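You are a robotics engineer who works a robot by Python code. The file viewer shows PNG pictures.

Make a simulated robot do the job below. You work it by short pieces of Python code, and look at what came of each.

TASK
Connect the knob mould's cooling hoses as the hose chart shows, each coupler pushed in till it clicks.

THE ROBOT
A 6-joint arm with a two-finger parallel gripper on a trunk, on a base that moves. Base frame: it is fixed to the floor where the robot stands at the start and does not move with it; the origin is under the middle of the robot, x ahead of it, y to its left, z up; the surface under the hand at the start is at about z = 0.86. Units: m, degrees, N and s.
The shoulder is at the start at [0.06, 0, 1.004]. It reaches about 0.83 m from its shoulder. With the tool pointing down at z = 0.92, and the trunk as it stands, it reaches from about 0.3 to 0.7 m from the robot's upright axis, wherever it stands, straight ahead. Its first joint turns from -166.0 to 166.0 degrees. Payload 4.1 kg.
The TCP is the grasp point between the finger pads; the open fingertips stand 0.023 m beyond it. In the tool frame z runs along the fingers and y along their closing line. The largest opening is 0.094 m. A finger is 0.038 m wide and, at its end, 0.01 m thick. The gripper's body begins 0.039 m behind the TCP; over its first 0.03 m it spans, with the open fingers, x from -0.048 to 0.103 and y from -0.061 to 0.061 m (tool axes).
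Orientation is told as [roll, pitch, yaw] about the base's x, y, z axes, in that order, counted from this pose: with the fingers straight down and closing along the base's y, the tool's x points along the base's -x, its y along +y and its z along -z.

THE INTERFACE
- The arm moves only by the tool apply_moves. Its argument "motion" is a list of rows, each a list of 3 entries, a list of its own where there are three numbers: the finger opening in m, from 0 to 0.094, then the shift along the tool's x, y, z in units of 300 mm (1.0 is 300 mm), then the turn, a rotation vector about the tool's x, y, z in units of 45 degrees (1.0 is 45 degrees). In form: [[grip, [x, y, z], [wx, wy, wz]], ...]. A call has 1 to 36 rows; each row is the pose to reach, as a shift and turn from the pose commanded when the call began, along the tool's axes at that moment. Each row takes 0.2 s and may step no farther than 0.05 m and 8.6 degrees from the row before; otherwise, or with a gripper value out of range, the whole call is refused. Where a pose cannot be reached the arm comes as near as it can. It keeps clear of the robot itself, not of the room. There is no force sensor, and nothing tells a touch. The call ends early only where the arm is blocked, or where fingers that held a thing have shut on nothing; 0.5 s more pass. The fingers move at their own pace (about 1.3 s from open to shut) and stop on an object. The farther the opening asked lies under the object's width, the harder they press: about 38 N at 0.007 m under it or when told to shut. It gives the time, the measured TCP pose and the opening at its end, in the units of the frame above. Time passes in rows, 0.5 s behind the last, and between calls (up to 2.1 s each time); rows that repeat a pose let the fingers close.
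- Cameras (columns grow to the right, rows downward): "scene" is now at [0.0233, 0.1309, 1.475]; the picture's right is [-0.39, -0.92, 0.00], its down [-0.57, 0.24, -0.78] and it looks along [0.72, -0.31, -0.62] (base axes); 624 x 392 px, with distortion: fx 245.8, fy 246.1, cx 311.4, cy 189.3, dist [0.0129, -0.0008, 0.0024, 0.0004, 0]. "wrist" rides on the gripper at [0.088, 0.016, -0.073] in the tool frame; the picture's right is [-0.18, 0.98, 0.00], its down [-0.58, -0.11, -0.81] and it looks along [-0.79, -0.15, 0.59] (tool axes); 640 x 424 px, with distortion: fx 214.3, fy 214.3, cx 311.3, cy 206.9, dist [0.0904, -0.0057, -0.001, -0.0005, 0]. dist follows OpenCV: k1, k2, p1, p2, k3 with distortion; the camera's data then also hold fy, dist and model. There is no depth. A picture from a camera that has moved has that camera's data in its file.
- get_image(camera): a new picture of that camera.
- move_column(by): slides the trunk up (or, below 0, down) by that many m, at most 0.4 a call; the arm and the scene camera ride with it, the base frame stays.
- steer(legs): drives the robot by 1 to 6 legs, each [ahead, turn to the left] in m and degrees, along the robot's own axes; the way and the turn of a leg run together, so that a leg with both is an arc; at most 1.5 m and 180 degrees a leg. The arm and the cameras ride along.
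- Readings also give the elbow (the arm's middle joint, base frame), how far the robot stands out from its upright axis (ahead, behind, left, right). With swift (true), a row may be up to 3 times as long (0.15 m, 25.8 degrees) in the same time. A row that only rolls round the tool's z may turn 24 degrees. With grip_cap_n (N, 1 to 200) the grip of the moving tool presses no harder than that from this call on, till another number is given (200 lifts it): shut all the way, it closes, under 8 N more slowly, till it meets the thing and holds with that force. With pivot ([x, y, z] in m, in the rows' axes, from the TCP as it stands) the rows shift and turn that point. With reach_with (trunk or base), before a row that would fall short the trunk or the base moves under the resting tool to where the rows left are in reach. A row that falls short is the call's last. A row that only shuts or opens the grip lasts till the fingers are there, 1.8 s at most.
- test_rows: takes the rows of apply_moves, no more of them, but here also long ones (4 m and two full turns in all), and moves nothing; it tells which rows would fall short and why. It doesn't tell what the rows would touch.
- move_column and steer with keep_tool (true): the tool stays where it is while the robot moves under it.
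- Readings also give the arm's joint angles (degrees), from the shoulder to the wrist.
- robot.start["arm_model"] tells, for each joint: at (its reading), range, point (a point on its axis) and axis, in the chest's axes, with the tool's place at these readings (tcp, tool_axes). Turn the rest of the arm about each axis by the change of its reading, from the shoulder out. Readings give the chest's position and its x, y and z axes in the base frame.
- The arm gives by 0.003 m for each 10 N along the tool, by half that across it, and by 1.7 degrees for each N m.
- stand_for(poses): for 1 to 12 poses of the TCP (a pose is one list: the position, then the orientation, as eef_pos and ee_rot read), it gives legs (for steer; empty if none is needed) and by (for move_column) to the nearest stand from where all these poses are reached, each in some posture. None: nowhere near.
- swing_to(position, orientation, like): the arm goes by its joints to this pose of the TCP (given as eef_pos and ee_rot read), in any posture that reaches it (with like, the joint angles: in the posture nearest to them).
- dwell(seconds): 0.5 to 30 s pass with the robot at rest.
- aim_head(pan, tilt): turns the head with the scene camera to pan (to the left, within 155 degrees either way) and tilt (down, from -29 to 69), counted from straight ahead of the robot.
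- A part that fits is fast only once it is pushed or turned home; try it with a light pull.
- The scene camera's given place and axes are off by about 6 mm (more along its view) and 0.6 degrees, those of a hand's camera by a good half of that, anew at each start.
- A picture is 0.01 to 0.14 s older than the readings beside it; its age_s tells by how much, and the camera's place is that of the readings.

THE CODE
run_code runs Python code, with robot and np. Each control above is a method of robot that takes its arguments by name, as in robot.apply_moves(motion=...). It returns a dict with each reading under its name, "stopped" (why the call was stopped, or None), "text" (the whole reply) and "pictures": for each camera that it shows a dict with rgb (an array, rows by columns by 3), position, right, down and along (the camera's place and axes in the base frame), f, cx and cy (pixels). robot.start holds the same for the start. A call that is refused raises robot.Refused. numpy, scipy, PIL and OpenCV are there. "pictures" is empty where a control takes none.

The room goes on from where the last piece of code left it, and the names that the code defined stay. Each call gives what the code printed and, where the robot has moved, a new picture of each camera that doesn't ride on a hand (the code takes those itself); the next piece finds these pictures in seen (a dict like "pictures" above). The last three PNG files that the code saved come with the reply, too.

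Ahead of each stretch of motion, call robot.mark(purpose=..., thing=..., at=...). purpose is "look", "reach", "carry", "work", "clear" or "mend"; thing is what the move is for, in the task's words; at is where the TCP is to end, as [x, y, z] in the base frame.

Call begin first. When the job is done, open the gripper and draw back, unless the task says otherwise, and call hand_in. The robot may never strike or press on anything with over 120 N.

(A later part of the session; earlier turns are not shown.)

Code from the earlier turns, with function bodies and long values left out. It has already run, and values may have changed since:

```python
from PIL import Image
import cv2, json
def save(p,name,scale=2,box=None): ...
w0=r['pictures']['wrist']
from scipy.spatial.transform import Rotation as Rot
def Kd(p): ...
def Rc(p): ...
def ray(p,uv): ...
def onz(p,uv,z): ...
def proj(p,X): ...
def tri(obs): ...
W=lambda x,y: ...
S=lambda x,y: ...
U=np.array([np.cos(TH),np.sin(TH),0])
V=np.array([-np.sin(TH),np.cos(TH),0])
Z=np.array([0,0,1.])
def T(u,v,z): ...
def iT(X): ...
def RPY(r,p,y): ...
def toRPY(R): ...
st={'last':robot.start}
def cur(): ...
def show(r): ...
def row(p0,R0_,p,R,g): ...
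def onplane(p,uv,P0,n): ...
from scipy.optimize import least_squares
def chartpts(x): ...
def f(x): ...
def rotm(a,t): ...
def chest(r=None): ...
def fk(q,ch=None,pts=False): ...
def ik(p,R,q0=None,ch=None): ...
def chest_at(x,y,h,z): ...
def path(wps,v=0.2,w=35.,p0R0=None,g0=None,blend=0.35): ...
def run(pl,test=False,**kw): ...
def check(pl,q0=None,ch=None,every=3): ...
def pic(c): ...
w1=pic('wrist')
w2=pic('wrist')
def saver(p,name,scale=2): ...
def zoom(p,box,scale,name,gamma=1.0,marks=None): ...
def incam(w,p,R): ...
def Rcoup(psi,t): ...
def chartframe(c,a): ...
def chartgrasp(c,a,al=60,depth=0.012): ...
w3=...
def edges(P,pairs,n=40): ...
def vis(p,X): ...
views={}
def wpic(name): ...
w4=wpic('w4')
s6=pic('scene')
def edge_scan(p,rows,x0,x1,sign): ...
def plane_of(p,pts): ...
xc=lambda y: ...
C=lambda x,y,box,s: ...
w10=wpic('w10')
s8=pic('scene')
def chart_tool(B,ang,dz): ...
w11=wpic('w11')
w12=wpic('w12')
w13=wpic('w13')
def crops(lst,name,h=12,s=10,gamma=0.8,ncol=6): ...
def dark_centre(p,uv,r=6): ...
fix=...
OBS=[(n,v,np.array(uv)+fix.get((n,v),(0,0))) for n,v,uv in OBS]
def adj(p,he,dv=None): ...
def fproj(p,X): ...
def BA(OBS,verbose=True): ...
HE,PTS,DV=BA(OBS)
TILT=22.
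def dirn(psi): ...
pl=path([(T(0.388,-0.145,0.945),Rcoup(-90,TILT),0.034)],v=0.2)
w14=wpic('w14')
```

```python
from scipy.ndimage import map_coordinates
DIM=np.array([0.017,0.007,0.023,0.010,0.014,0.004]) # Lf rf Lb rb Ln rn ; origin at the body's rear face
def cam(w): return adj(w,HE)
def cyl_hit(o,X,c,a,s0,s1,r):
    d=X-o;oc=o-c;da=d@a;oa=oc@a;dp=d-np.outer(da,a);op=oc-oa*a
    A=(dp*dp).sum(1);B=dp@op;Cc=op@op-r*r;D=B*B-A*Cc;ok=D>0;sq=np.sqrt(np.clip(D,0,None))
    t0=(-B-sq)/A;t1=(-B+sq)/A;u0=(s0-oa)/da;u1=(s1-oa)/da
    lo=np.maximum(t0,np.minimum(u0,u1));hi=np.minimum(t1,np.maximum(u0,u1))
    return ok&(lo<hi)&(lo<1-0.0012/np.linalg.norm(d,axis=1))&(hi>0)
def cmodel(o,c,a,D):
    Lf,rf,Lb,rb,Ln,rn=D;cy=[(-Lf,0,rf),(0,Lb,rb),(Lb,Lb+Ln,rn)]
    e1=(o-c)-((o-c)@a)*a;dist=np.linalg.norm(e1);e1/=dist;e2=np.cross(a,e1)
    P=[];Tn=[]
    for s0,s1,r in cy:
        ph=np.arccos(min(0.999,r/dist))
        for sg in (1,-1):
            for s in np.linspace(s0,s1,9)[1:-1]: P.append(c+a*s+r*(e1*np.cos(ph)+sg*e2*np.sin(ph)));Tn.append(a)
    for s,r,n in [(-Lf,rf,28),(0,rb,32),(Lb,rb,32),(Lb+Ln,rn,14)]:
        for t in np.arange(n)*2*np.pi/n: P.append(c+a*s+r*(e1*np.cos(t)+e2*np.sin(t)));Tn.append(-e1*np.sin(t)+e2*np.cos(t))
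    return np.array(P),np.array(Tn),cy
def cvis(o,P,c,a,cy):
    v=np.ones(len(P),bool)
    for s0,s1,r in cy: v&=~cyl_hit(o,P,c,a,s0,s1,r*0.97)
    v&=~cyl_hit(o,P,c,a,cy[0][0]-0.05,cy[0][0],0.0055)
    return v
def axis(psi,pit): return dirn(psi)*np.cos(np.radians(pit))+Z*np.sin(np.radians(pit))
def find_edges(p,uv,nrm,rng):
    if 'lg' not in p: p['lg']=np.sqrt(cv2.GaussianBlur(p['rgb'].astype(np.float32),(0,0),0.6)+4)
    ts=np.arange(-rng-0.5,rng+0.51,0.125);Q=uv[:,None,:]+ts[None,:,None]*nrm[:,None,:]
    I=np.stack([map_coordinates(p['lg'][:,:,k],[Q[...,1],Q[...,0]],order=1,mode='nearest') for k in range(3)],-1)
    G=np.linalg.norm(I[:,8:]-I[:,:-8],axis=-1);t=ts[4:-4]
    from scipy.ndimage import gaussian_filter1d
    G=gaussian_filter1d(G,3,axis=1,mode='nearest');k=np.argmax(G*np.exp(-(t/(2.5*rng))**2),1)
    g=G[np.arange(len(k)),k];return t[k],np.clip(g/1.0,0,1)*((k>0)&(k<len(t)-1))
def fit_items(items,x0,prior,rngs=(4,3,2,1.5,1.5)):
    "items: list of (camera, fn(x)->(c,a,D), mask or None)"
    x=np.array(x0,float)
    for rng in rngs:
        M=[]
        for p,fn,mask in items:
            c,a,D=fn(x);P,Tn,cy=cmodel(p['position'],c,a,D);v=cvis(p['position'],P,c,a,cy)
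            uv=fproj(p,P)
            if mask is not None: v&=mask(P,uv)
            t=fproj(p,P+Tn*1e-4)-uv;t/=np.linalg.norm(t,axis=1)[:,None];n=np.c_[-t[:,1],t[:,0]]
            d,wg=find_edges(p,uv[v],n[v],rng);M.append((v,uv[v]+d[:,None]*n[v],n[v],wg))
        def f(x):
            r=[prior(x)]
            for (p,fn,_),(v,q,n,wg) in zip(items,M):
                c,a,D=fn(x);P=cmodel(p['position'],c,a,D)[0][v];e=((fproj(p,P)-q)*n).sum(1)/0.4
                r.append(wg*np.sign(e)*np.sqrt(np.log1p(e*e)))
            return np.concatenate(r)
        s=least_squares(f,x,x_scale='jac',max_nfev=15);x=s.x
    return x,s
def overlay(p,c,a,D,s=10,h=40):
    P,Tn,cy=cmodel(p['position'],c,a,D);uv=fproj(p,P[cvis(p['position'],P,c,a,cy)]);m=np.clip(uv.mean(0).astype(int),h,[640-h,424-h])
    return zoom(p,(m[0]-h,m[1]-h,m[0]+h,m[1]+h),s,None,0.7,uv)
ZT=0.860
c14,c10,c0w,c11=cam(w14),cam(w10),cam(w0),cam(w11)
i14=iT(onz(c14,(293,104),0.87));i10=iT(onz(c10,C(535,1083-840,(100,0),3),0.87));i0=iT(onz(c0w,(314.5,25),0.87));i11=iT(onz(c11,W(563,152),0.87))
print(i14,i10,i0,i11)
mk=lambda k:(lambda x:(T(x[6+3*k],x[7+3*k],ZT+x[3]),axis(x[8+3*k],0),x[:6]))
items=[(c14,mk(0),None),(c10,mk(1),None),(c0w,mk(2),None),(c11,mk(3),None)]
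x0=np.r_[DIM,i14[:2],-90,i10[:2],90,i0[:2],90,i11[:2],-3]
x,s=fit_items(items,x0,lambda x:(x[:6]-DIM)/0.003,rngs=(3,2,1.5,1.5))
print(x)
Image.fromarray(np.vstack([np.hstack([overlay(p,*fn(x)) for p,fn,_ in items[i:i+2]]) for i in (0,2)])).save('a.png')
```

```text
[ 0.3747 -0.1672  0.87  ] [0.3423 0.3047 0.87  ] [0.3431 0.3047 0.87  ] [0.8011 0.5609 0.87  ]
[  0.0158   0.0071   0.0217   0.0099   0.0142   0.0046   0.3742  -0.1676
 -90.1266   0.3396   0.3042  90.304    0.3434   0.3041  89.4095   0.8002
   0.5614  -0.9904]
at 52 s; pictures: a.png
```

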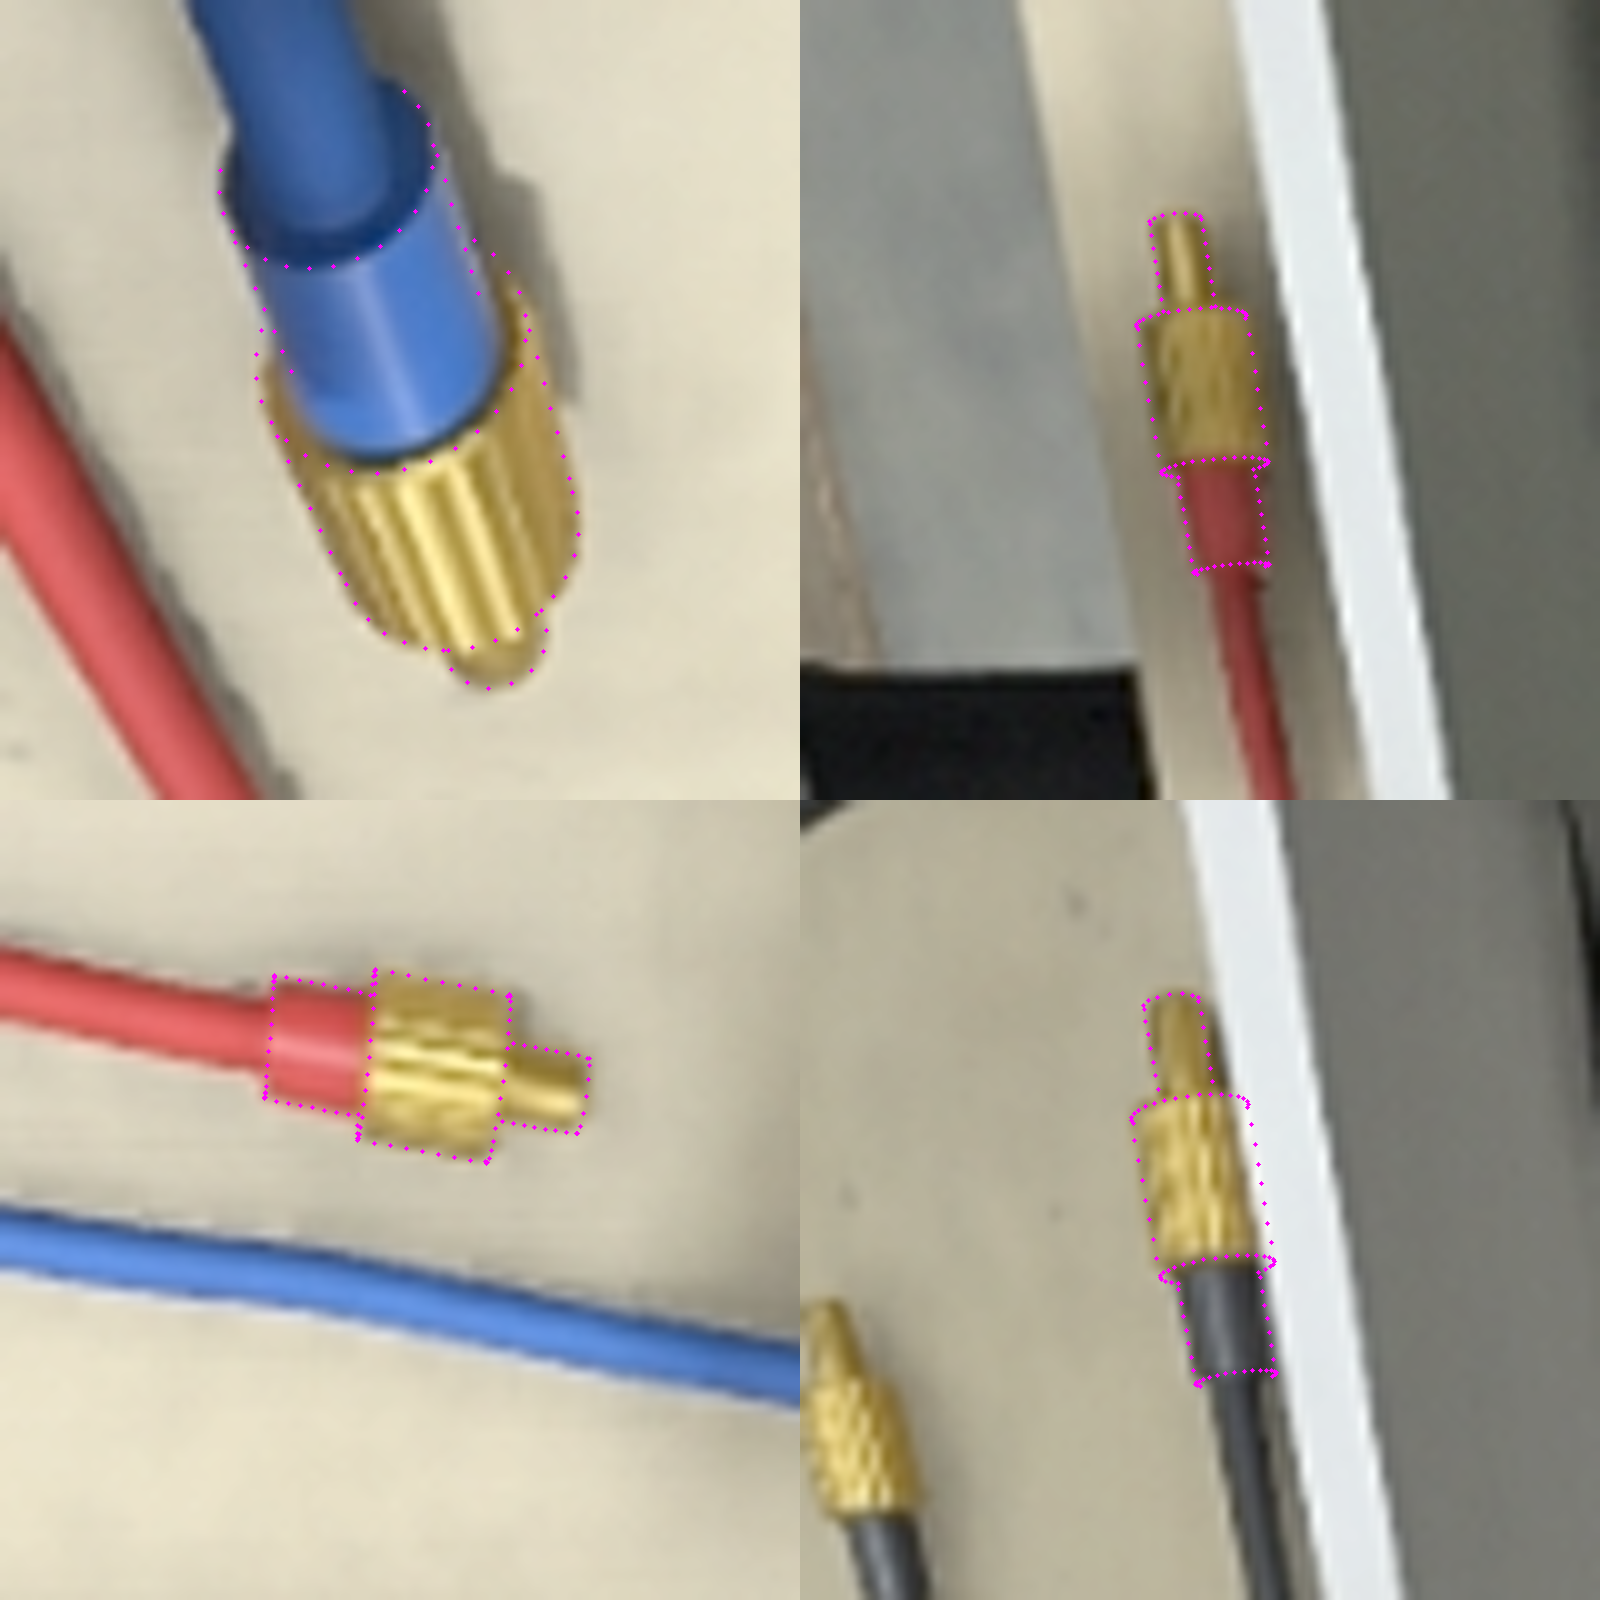

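```python
DIM=np.array([0.016,0.007,0.022,0.010,0.014,0.0045])
ds=[incam(w,*w['tcp']) for k,w in views.items() if 'tcp' in w]
WT=dict(ds[0]);WT.pop('lg',None)
for k in ('position','right','down','along'): WT[k]=np.mean([d[k] for d in ds],0)
WTc=adj(WT,HE);print(WT['position'],WTc['position'])
for a,y in [((446,323),-0.047),((501,400),-0.047),((814,264),0.047),((793,365),0.047)]: print(onplane(WTc,W(*a),np.array([0,y*1.02,0]),np.array([0,1.,0])))
p6,R6=w4['tcp'];st6=incam(s6,p6,R6)
pts=np.array([[0.019,-0.035,0.02],[-0.019,-0.035,0.02],[0.095,0.016,-0.078]]);ob=np.array([C(237,630,(280,80),7),C(320,658,(280,80),7),C(147,283,(280,80),7)])
off=ob-proj(st6,pts);print(off)
for a,y in [((450,507),0),((477,450),0),((437,515),-0.04),((390,522),-0.058),((462,435),-0.05),((468,385),-0.04),((470,350),0)]:
    print(a,onplane(st6,np.array(C(*a,(280,80),7))-off[:2].mean(0),np.array([0,y,0]),np.array([0,1.,0])))
Image.fromarray(np.hstack([zoom(s6,(305,115,360,180),14,None,0.55),zoom(s8,(308,135,363,200),14,None,0.55)])).save('a.png')
```

```text
[ 0.0873  0.0161 -0.0737] [ 0.0881  0.0153 -0.071 ]
[ 0.0156 -0.0479  0.0209]
[-0.0205 -0.0479  0.0217]
[0.0186 0.0479 0.0181]
[-0.0162  0.0479  0.0179]
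[[-4.2143  1.9057]
 [-4.5221  0.3978]
 [-4.0695 -1.476 ]]
(450, 507) [-0.0515  0.     -0.0579]
(477, 450) [-0.0513  0.     -0.0831]
(437, 515) [-0.0337 -0.04   -0.0507]
(390, 522) [-0.0118 -0.058  -0.0399]
(462, 435) [-0.0252 -0.05   -0.0808]
(468, 385) [-0.0222 -0.04   -0.0993]
(470, 350) [-0.03    0.     -0.1169]
at 52 s; pictures: a.png
```

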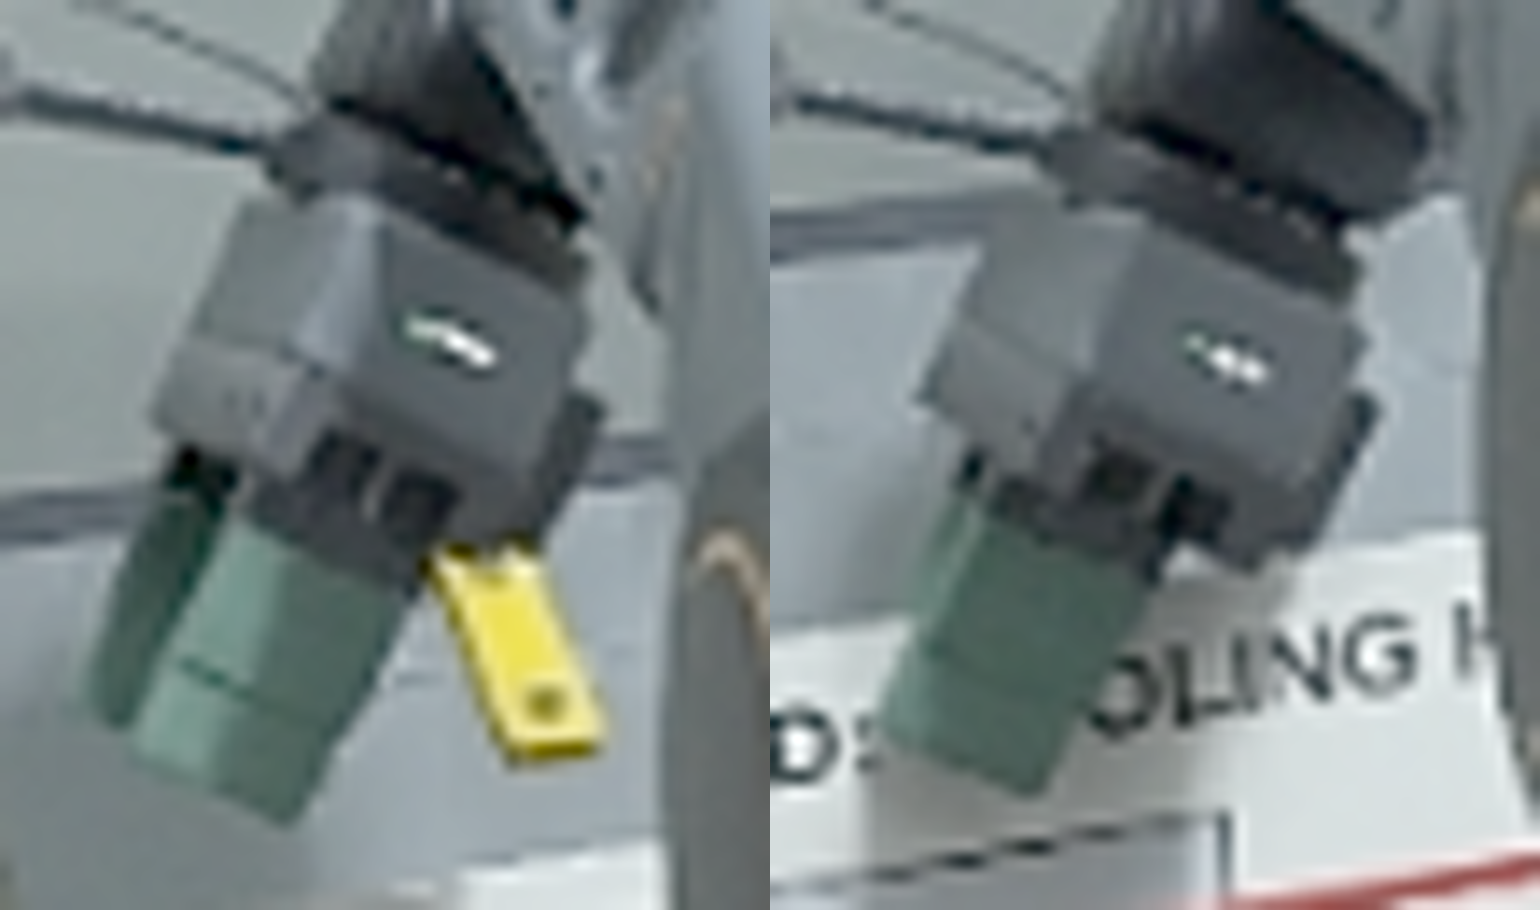

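```python
ZT=0.8605
def tcp_from_cam(w):
    R=Rc(w)@Rc(WT).T;return np.array(w['position'])-R@WT['position'],R
def sync(w):
    p,R=tcp_from_cam(w);p2,R2=w['tcp']
    if st.get('cmd'): print('cmd-cam',iT(st['cmd'][0]-p)*1000,np.degrees(Rot.from_matrix(st['cmd'][1]@R.T).as_rotvec()),'read-cam',iT(p2-p)*1000)
    st['cmd']=(p,R)
def fit_table(w,uv,psi,free=False,name='a.png',rngs=(4,3,2,1.5,1.5),z0=None,pit0=0):
    c=cam(w);z0=z0 or ZT+0.01;i=iT(onz(c,uv,z0))
    fn=lambda x:(T(*x[:3]),axis(x[3],x[4]),DIM)
    x,s=fit_items([(c,fn,None)],[i[0],i[1],z0,psi,pit0],lambda x:np.array([(x[2]-z0)/(0.01 if free else 0.0003),(x[4]-pit0)/(20 if free else 1.0)]),rngs)
    print('coupler',x,'cost',round(s.cost,1));Image.fromarray(overlay(c,*fn(x))).save(name);return x
BACK=0.006;HG=0.0162
def grasp(x,g=0.033,roll=0):
    a=axis(x[3],x[4]);upv=axis(x[3],x[4]+90);R=Rcoup(x[3],TILT+x[4]);p=T(*x[:3])-a*BACK+upv*HG
    pl=path([(p+Z*0.025,R,g,0.12),(p,R,g,0.05)])+[(p,R,g)]+[(p,R,0.0)]*2
    return run(pl)
x=fit_table(w14,(293,104),-90,free=True)
x=fit_table(w14,(293,104),-90);x[4]=0
sync(w14)
r=grasp(x)
w15=wpic('w15');save(w15,'w.png');zoom(w15,(265,95,365,205),10,'a.png',0.6)
```

```text
coupler [  0.374   -0.1687   0.8691 -90.0728   0.2058] cost 26.6
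coupler [  0.3744  -0.1671   0.8703 -90.2407  -0.3374] cost 24.3
cmd-cam [ 0.8448  1.9095 -2.2659] [-0.2727  0.0226  0.2701] read-cam [-0.3025  0.2477 -0.0659]
t 54.1 stopped None pos [ 0.3063 -0.2652  0.8878] uvz [ 0.3727 -0.1589  0.8878] rot [-0.1, -22.4, -108.0] grip 0.0186 
  q [49.4, 19.4, 0.0, 124.5, -38.8, 23.7, 75.4] trunk [-0.45, 0.14] base [0.1275, 0.1513, -17.2]
  err mm [-1.7371  2.2065  1.2803] deg [-0.3517  0.2118  0.0029]
at 54 s; pictures: scene, w.png, a.png
```

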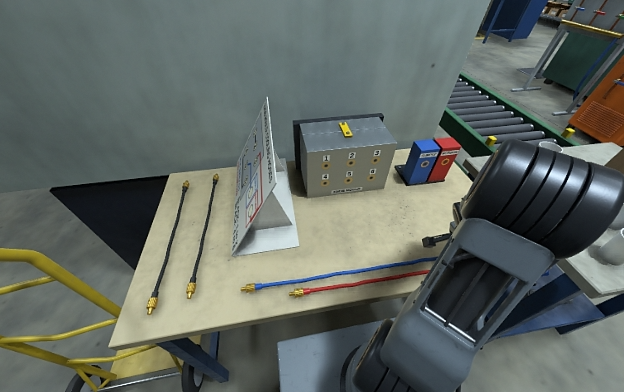

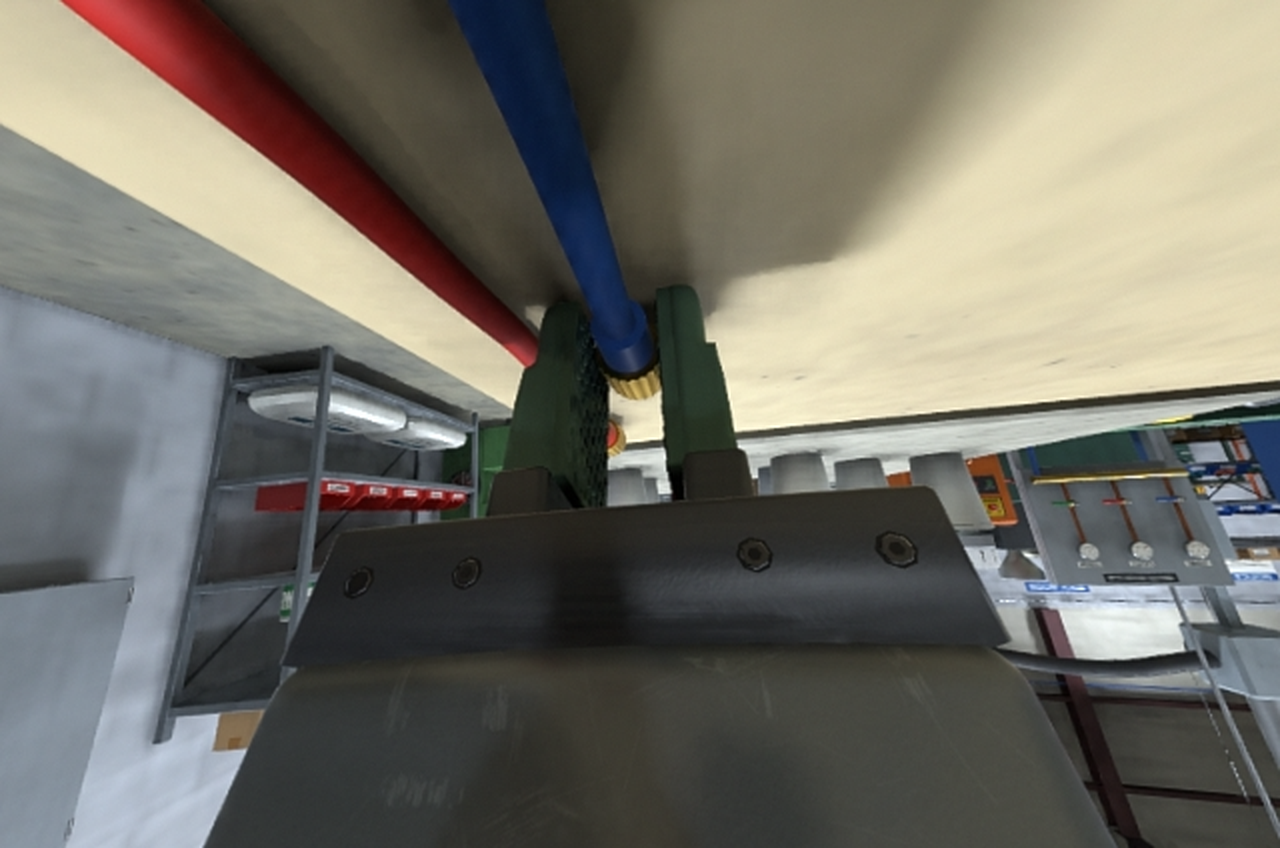

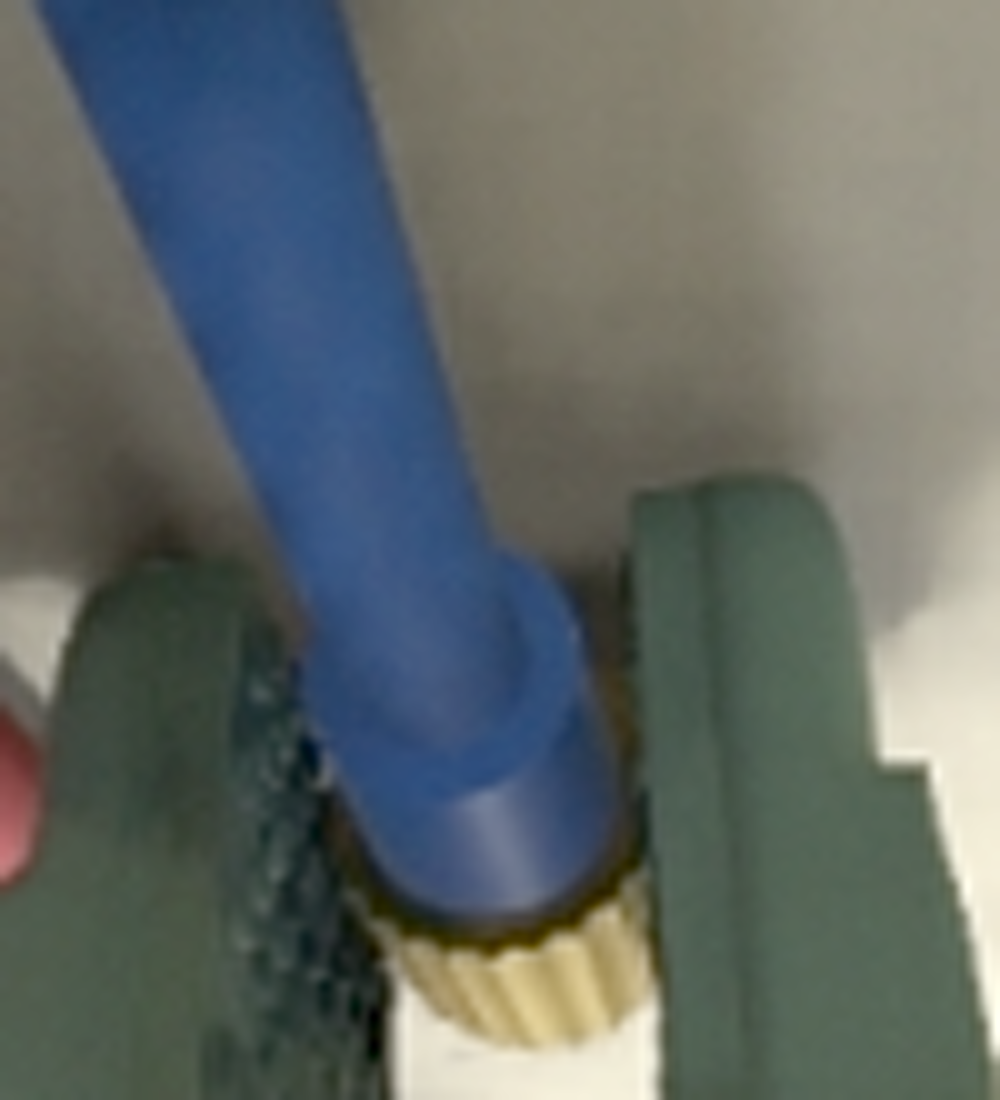

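```python
RG0=Rcoup(0,TILT)
def handcam(w):
    d=adj(WT,HE);d['rgb']=w['rgb'];d.pop('lg',None)
    for k in ('position','right','down','along'): d[k]=RG0@d[k]
    return d
def fit_hand(w,x0=(0.007,0,-0.0165,0,0),sig=(0.002,0.002,0.003,2,10),name='a.png',rngs=(4,3,2,1.5,1.5)):
    c=handcam(w);fn=lambda x:(T(*x[:3]),axis(x[3],x[4]),DIM);x0=np.array(x0,float)
    def mask(P,uv):
        return (np.abs(P@V)<0.0082)&~((P@Z<x0[2]+0.001)&(P@U>x0[0]-0.003))
    x,s=fit_items([(c,fn,mask)],x0,lambda x:(x-x0)/np.array(sig),rngs)
    tip=iT(T(*x[:3])+axis(x[3],x[4])*0.036)
    print('in hand mm',np.round(x[:3]*1000,1),'yaw,pitch',np.round(x[3:],1),'tip',np.round(tip*1000,1),'cost',round(s.cost,1))
    if name: Image.fromarray(overlay(c,*fn(x),s=12)).save(name)
    return x
xh=fit_hand(w15)
print(iT(tcp_from_cam(w15)[0]))
x2=fit_hand(w15,(0.008,0,-0.0172,0,0),(0.003,0.002,0.003,2,0.3),'b.png')
```

```text
in hand mm [  3.2   0.7 -15.9] yaw,pitch [-0.5 -1.8] tip [ 39.2   0.4 -17. ] cost 19.6
[ 0.3747 -0.1607  0.8886]
in hand mm [  7.5   0.5 -17.5] yaw,pitch [-0.6 -0.4] tip [ 43.5   0.1 -17.7] cost 11.7
at 54 s; pictures: a.png, b.png
```

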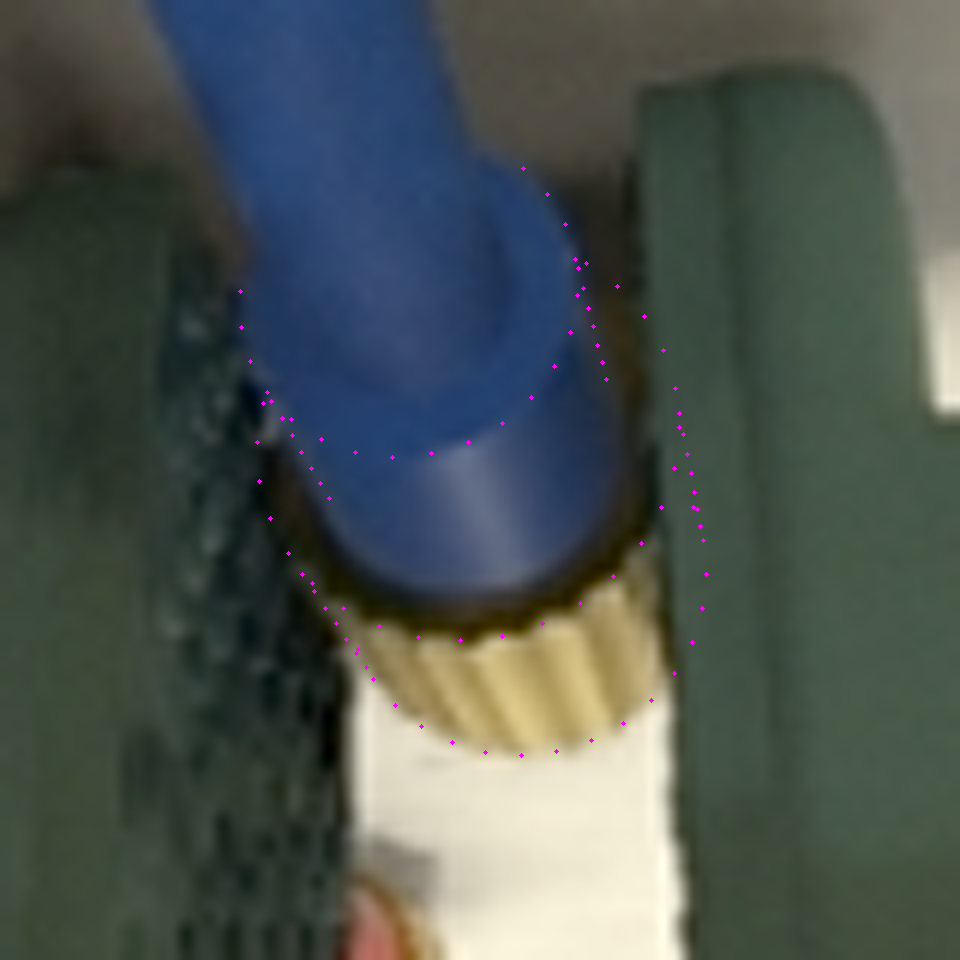

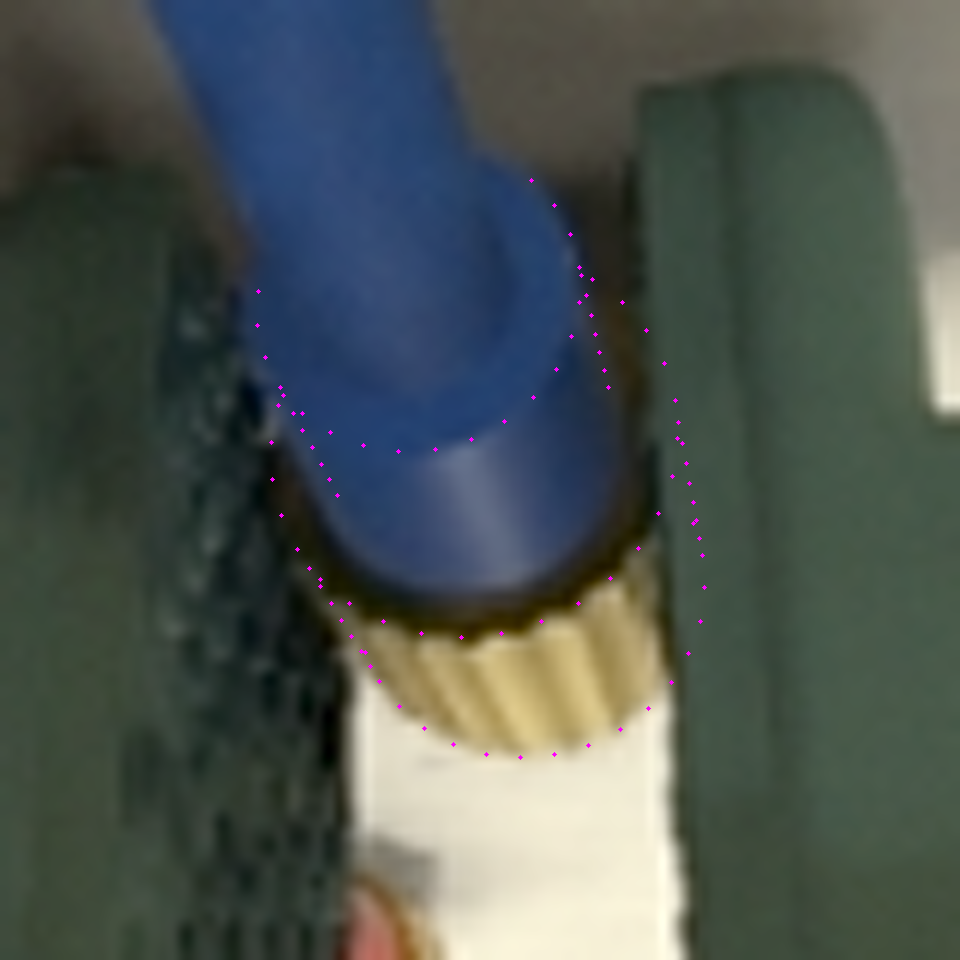

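```python
UF=0.664
PORT={'1':(0.1805,1.0005),'2':(0.1005,1.0005),'3':(0.0205,1.0005),'4':(0.1805,0.9305),'5':(0.1005,0.9305),'6':(0.0205,0.9305),'S':(-0.163,0.9605),'R':(-0.233,0.9605)}
def pre(port,d=0.045,dv=0.008,dz=-0.002): return T(UF-0.0435-d,PORT[port][0]+dv,PORT[port][1]+0.0175+dz)
robot.mark(purpose='carry',thing='blue hose coupler to SUPPLY',at=pre('S').tolist())
p,R=st['cmd']
pl=path([(p+T(0.003,-0.01,0.045),R,0,0.08),(T(0.46,-0.185,0.975),Rcoup(-45,TILT),0),(pre('S'),RG0,0)],v=0.12,w=32)
check(pl)
r=run(pl)
w16=wpic('w16');save(w16,'w.png');zoom(w16,(265,125,365,245),10,'a.png',0.6)
```

```text
0 [ 0.3747 -0.1619  0.8904] [ 49.  20. 124. -37.  24.  73.] 0.0
3 [ 0.3816 -0.1709  0.9296] [ 50.  16. 120. -29.  30.  64.] 0.0
6 [ 0.4137 -0.1772  0.9506] [ 49.  16. 116. -17.  29.  35.] 0.0
9 [ 0.4492 -0.1826  0.9685] [ 49.  17. 110.  -2.  31.   4.] 0.0
12 [ 0.4934 -0.1763  0.9753] [ 47.  21. 103.  10.  35. -22.] 0.0
15 [ 0.5427 -0.1635  0.9757] [ 44.  27.  95.  17.  41. -42.] 0.0
18 [ 0.5755 -0.155   0.976 ] [ 42.  31.  87.  20.  47. -54.] 0.0
t 58.4 stopped None pos [ 0.5    -0.3234  0.9755] uvz [ 0.5749 -0.1551  0.9755] rot [-0.1, -22.2, -17.4] grip 0.0186 
  q [42.6, 30.8, 0.0, 88.2, 20.6, 46.0, -54.7] trunk [-0.45, 0.14] base [0.1275, 0.1513, -17.2]
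  err mm [-0.5734 -0.071  -0.5   ] deg [-0.1488 -0.1626  0.3624]
at 58 s; pictures: scene, w.png, a.png
```

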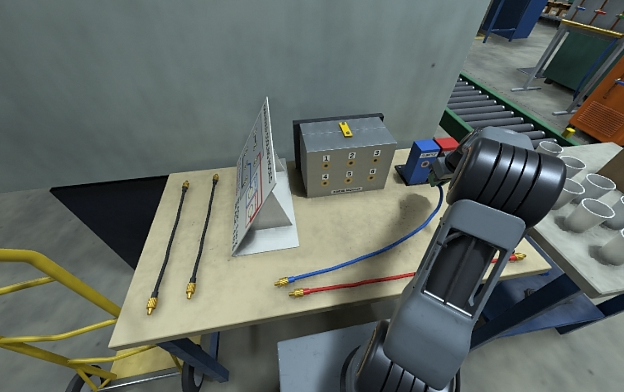

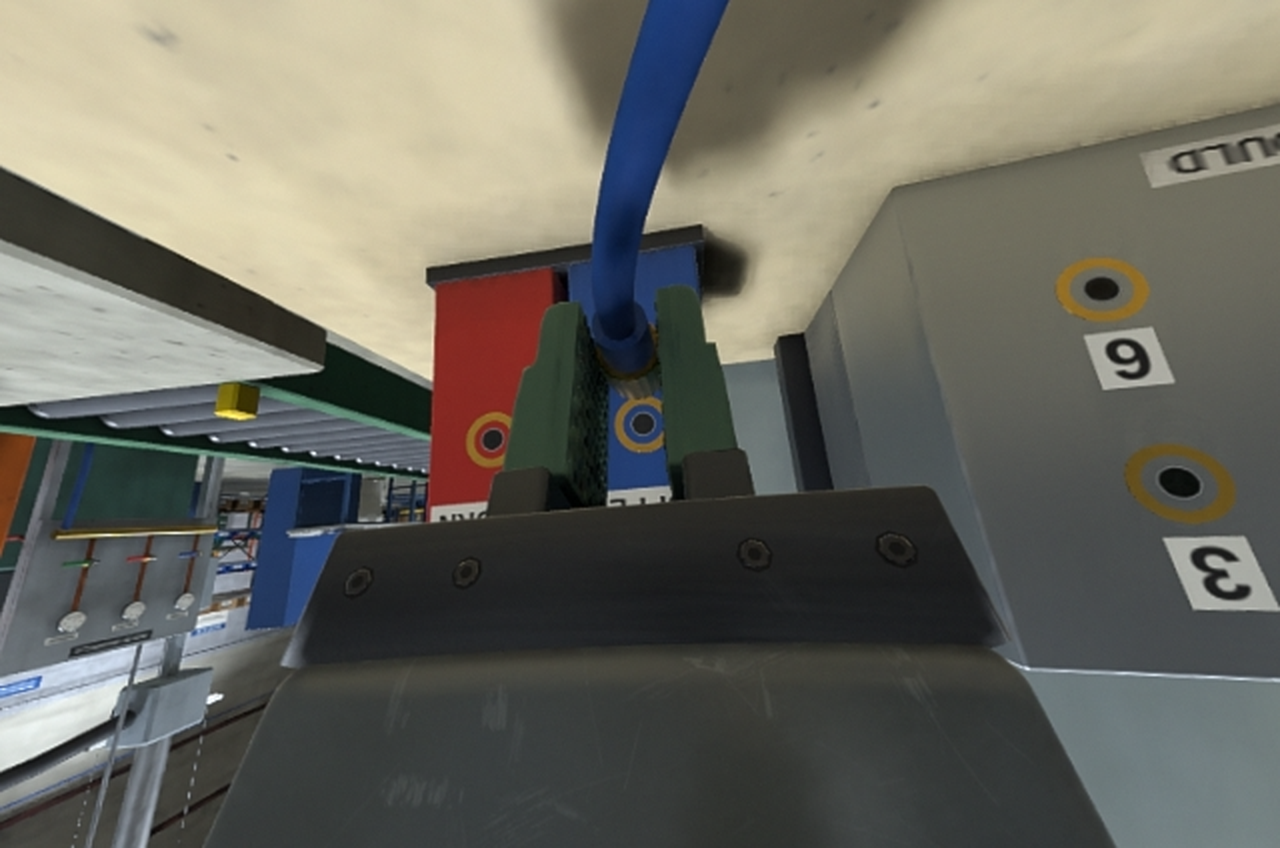

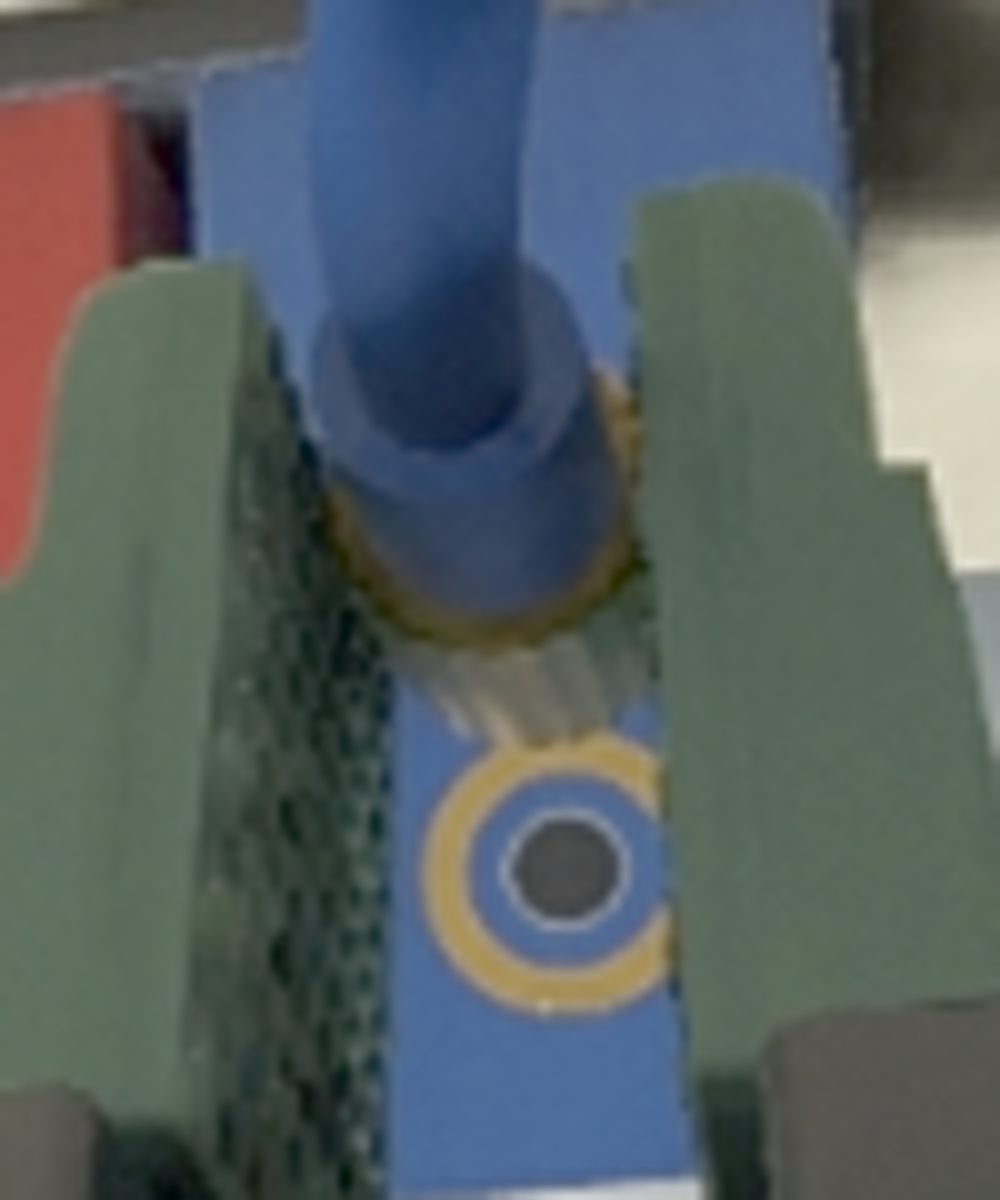

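```python
def fit_port(w,uv0=None,port=None,radii=(0.005,),sector=None):
    c=cam(w);X=onplane(c,uv0,T(UF,0,0),U) if uv0 is not None else T(UF,*PORT[port])
    th=np.arange(24)*np.pi/12
    if sector is not None: th=np.radians(np.linspace(sector[0],sector[1],24))
    ring=lambda x:np.vstack([T(UF,x[0],x[1])+x[2+i]*(np.outer(np.cos(th),V)+np.outer(np.sin(th),Z)) for i in range(len(radii))])
    Tn=np.vstack([-np.outer(np.sin(th),V)+np.outer(np.cos(th),Z)]*len(radii))
    x=np.r_[iT(X)[1:],radii]
    for rng in (3,2,1.5):
        P=ring(x);uv=fproj(c,P);t=fproj(c,P+Tn*1e-4)-uv;t/=np.linalg.norm(t,axis=1)[:,None];n=np.c_[-t[:,1],t[:,0]]
        d,wg=find_edges(c,uv,n,rng);q=uv+d[:,None]*n
        s=least_squares(lambda x:np.r_[((fproj(c,ring(x))-q)*n).sum(1)*wg,(x[2:]-radii)/0.001],x,x_scale=1e-3,loss='soft_l1',f_scale=0.3);x=s.x
    return x,fproj(c,T(UF,x[0],x[1]))[0],float(np.std(s.fun))
for n,v,a in [('sup','w16',(643,424)),('ret','w16',(493,439)),('p6','w16',(1101,289)),('p3','w16',(1179,483)),('p6','w13',(1020,192))]:
    x,uv,e=fit_port(views[v],W(*a));print(n,v,x,uv,e);OBS.append((n,v,uv,0.2))
OBS+=[('mFRb','w16',np.array(W(891,187)),0.6),('mFRt','w16',np.array(W(1025,669)),0.8)]
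HE,PTS,DV=BA(OBS)
x2=fit_hand(w16,(0.0075,0.0005,-0.0175,0,0),(0.0005,0.002,0.001,2,5),'b.png')
```

```text
sup w16 [-0.1596  0.9622  0.0047] [321.1539 211.4469] 0.08508296130071677
ret w16 [-0.2349  0.9622  0.0047] [245.8401 219.2794] 0.11471679374829964
p6 w16 [0.0258 0.9267 0.0049] [550.3369 143.9883] 0.08861930293212623
p3 w16 [0.0257 1.0027 0.0049] [589.1635 240.7603] 0.08901012239449074
p6 w13 [0.0215 0.924  0.0049] [508.7498  95.8748] 0.07878587760273088
he mm [-1.111  -2.7188  1.1853] +- [0.6915 0.7438 0.595 ] deg [-0.0921  0.1384  0.0151] +- [0.078  0.0853 0.0715] chi 0.8863183602720074
bk1far [0.8389 0.564  0.8637] [1.9 1.5 2.5]
bk2far [0.817  0.6671 0.8653] [2.1 2.4 2.9]
bolt1 [0.724  0.102  1.0716] [0.6 1.1 1.2]
bolt2 [0.781  0.1008 1.071 ] [1.  1.3 1.6]
mFLb [0.6649 0.2406 0.8616] [0.7 0.7 2. ]
mFLt [0.663  0.2408 1.0605] [0.5 0.5 1. ]
mFRb [ 0.6627 -0.0365  0.8633] [0.7 0.7 1. ]
mFRt [ 0.6628 -0.0361  1.0619] [0.6 0.7 0.8]
p3 [0.6614 0.0231 1.0024] [0.6 0.6 0.8]
p6 [0.6612 0.0231 0.9274] [0.6 0.6 0.8]
redtip [0.3427 0.3405 0.8708] [0.6 0.7 1.4]
ret [ 0.6602 -0.2331  0.9626] [1.1 1.4 0.9]
spot [ 0.9314 -0.2551  1.1795] [2.2 2.8 1.1]
sup [ 0.6606 -0.1595  0.9625] [0.8 0.8 0.8]
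in hand mm [  7.2   0.4 -17.3] yaw,pitch [-0.7 -1.1] tip [ 43.1  -0.  -18. ] cost 9.2
at 58 s; pictures: b.png
```

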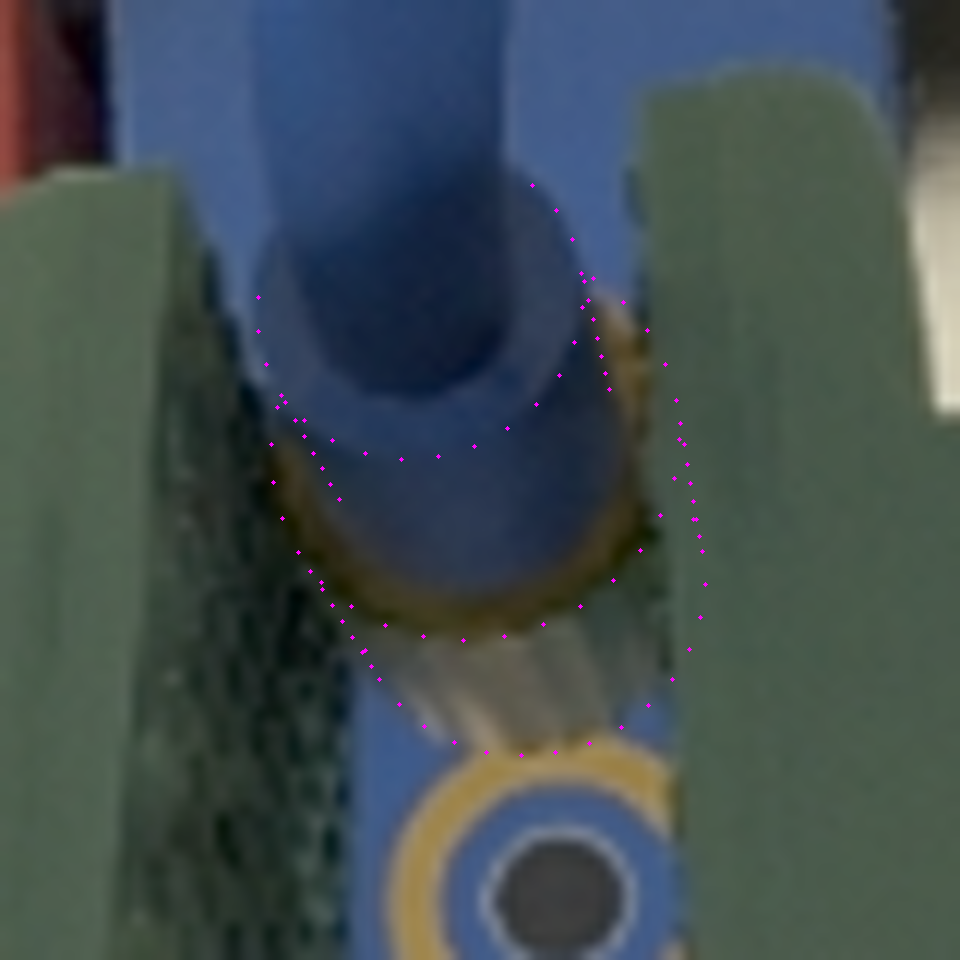

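```python
UF=0.6612;ZT=0.862
print(fit_port(w16,W(1101,289),radii=(0.005,0.0085,0.0125)),fit_port(w16,W(1179,483),radii=(0.005,0.0085,0.0125)))
RAD=fit_port(w16,W(1101,289),radii=(0.005,0.0085,0.0125))[0][2:]
PP={'S':PTS['sup'],'R':PTS['ret'],'3':PTS['p3'],'6':PTS['p6']}
HM=np.zeros((424,640),np.uint8)
for poly in ([(272,149),(293,148),(305,190),(307,256),(240,262),(256,190)],[(326,141),(350,139),(362,170),(380,250),(333,254),(329,195)],[(165,263),(470,240),(510,320),(560,424),(98,424),(138,330)],[(292,148),(328,148),(331,200),(320,202),(308,199),(302,190)]):
    cv2.fillPoly(HM,[np.array(poly,np.int32)],1)
def locate(w,ports,name='a.png',rngs=(2.5,1.5,1.2),focus=None):
    c=cam(w);th=np.arange(36)*np.pi/18;cs=np.outer(np.cos(th),V)+np.outer(np.sin(th),Z);tn=-np.outer(np.sin(th),V)+np.outer(np.cos(th),Z)
    P=np.vstack([PP[k]+r*cs for k in ports for r in RAD]);Tn=np.vstack([tn]*(3*len(ports)));own=np.arange(len(P))<108
    x=np.zeros(6);z6=np.zeros(6)
    for rng in rngs:
        cc=adj(c,z6,x);uv=fproj(cc,P);ok=(uv[:,0]>3)&(uv[:,0]<636)&(uv[:,1]>3)&(uv[:,1]<420)
        ok[ok]&=HM[uv[ok,1].round().astype(int),uv[ok,0].round().astype(int)]==0
        t=fproj(cc,P+Tn*1e-4)-uv;t/=np.linalg.norm(t,axis=1)[:,None];n=np.c_[-t[:,1],t[:,0]][ok]
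        d,wg=find_edges(c,uv[ok],n,rng);q=uv[ok]+d[:,None]*n;wg=wg*np.where(own[ok],1,0.35)
        def f(x):
            e=((fproj(adj(c,z6,x),P[ok])-q)*n).sum(1)/0.4
            return np.r_[wg*np.sign(e)*np.sqrt(np.log1p(e*e)),x[:3]/0.0008,x[3:]/0.0012]
        s=least_squares(f,x,x_scale=1e-3);x=s.x
    cc=adj(c,z6,x);p,R=tcp_from_cam(w);dR=Rot.from_rotvec(x[3:]).as_matrix()
    p=cc['position']+dR@(p-c['position']);R=dR@R
    print('locate: shift mm',np.round(iT(x[:3])*1000,2),'tcp',iT(p),'read',iT(w['tcp'][0]),'cost',round(s.cost,1),'n',ok.sum())
    if name: zoom(cc,(225,125,385,255),7,name,0.65,fproj(cc,P[ok]))
    return p,R
def tipof(p,R,xh,s=0.036):
    Q=R@RG0.T;return p+Q@(T(*xh[:3])+axis(xh[3],xh[4])*s),Q@axis(xh[3],xh[4])
def pose_for(port,xh,d):
    "tool pose with the nose tip d in front of the port mouth, coupler square to the face"
    Q=rotm(Z,np.radians(-0.25-0.5*xh[3]))@rotm(V,np.radians(xh[4]));R=Q@RG0
    return PP[port]-U*d-Q@(T(*xh[:3])+axis(xh[3],xh[4])*0.036),R
xh=fit_hand(w16,(0.005,0.0005,-0.0165,0,0),(0.0003,0.002,0.001,1,3),None)
p,R=locate(w16,['S','R','3','6'],'b.png');st['cmd']=(p,R)
pt,Rt=pose_for('S',xh,0.006)
r=run(path([(pt-U*0.012,Rt,0,0.06),(pt,Rt,0,0.03)]))
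w17=wpic('w17');p,R=locate(w17,['S','R','3','6']);t,a=tipof(p,R,xh);print('tip-port mm',iT(t-PP['S'])*1000,iT(a))
```

```text
(array([0.023 , 0.9279, 0.0048, 0.0095, 0.0133]), array([550.1218, 144.0814]), 0.2002035611859645) (array([0.0229, 1.0027, 0.0048, 0.0095, 0.0133]), array([588.8694, 240.7646]), 0.23071781399625899)
in hand mm [  4.9   0.6 -16.6] yaw,pitch [-0.6 -1.6] tip [ 40.9   0.2 -17.6] cost 14.2
locate: shift mm [-0.05  0.02 -0.36] tcp [ 0.5752 -0.1543  0.9747] read [ 0.5749 -0.1551  0.9755] cost 14.0 n 362
t 60.1 stopped None pos [ 0.5349 -0.3393  0.9775] uvz [ 0.613  -0.1595  0.9775] rot [-0.4, -23.5, -17.5] grip 0.0186 
  q [40.4, 36.0, 0.0, 79.3, 19.9, 47.9, -51.3] trunk [-0.45, 0.14] base [0.1275, 0.1513, -17.2]
  err mm [-0.2159  0.158  -1.4463] deg [-0.3087  0.2393  0.0928]
locate: shift mm [ 0.87 -0.22  0.04] tcp [ 0.6139 -0.16    0.9783] read [ 0.613  -0.1595  0.9775] cost 8.6 n 200
tip-port mm [-5.4019 -0.2775 -0.7377] [ 1.     -0.0077 -0.0031]
at 60 s; pictures: scene, b.png, a.png
```

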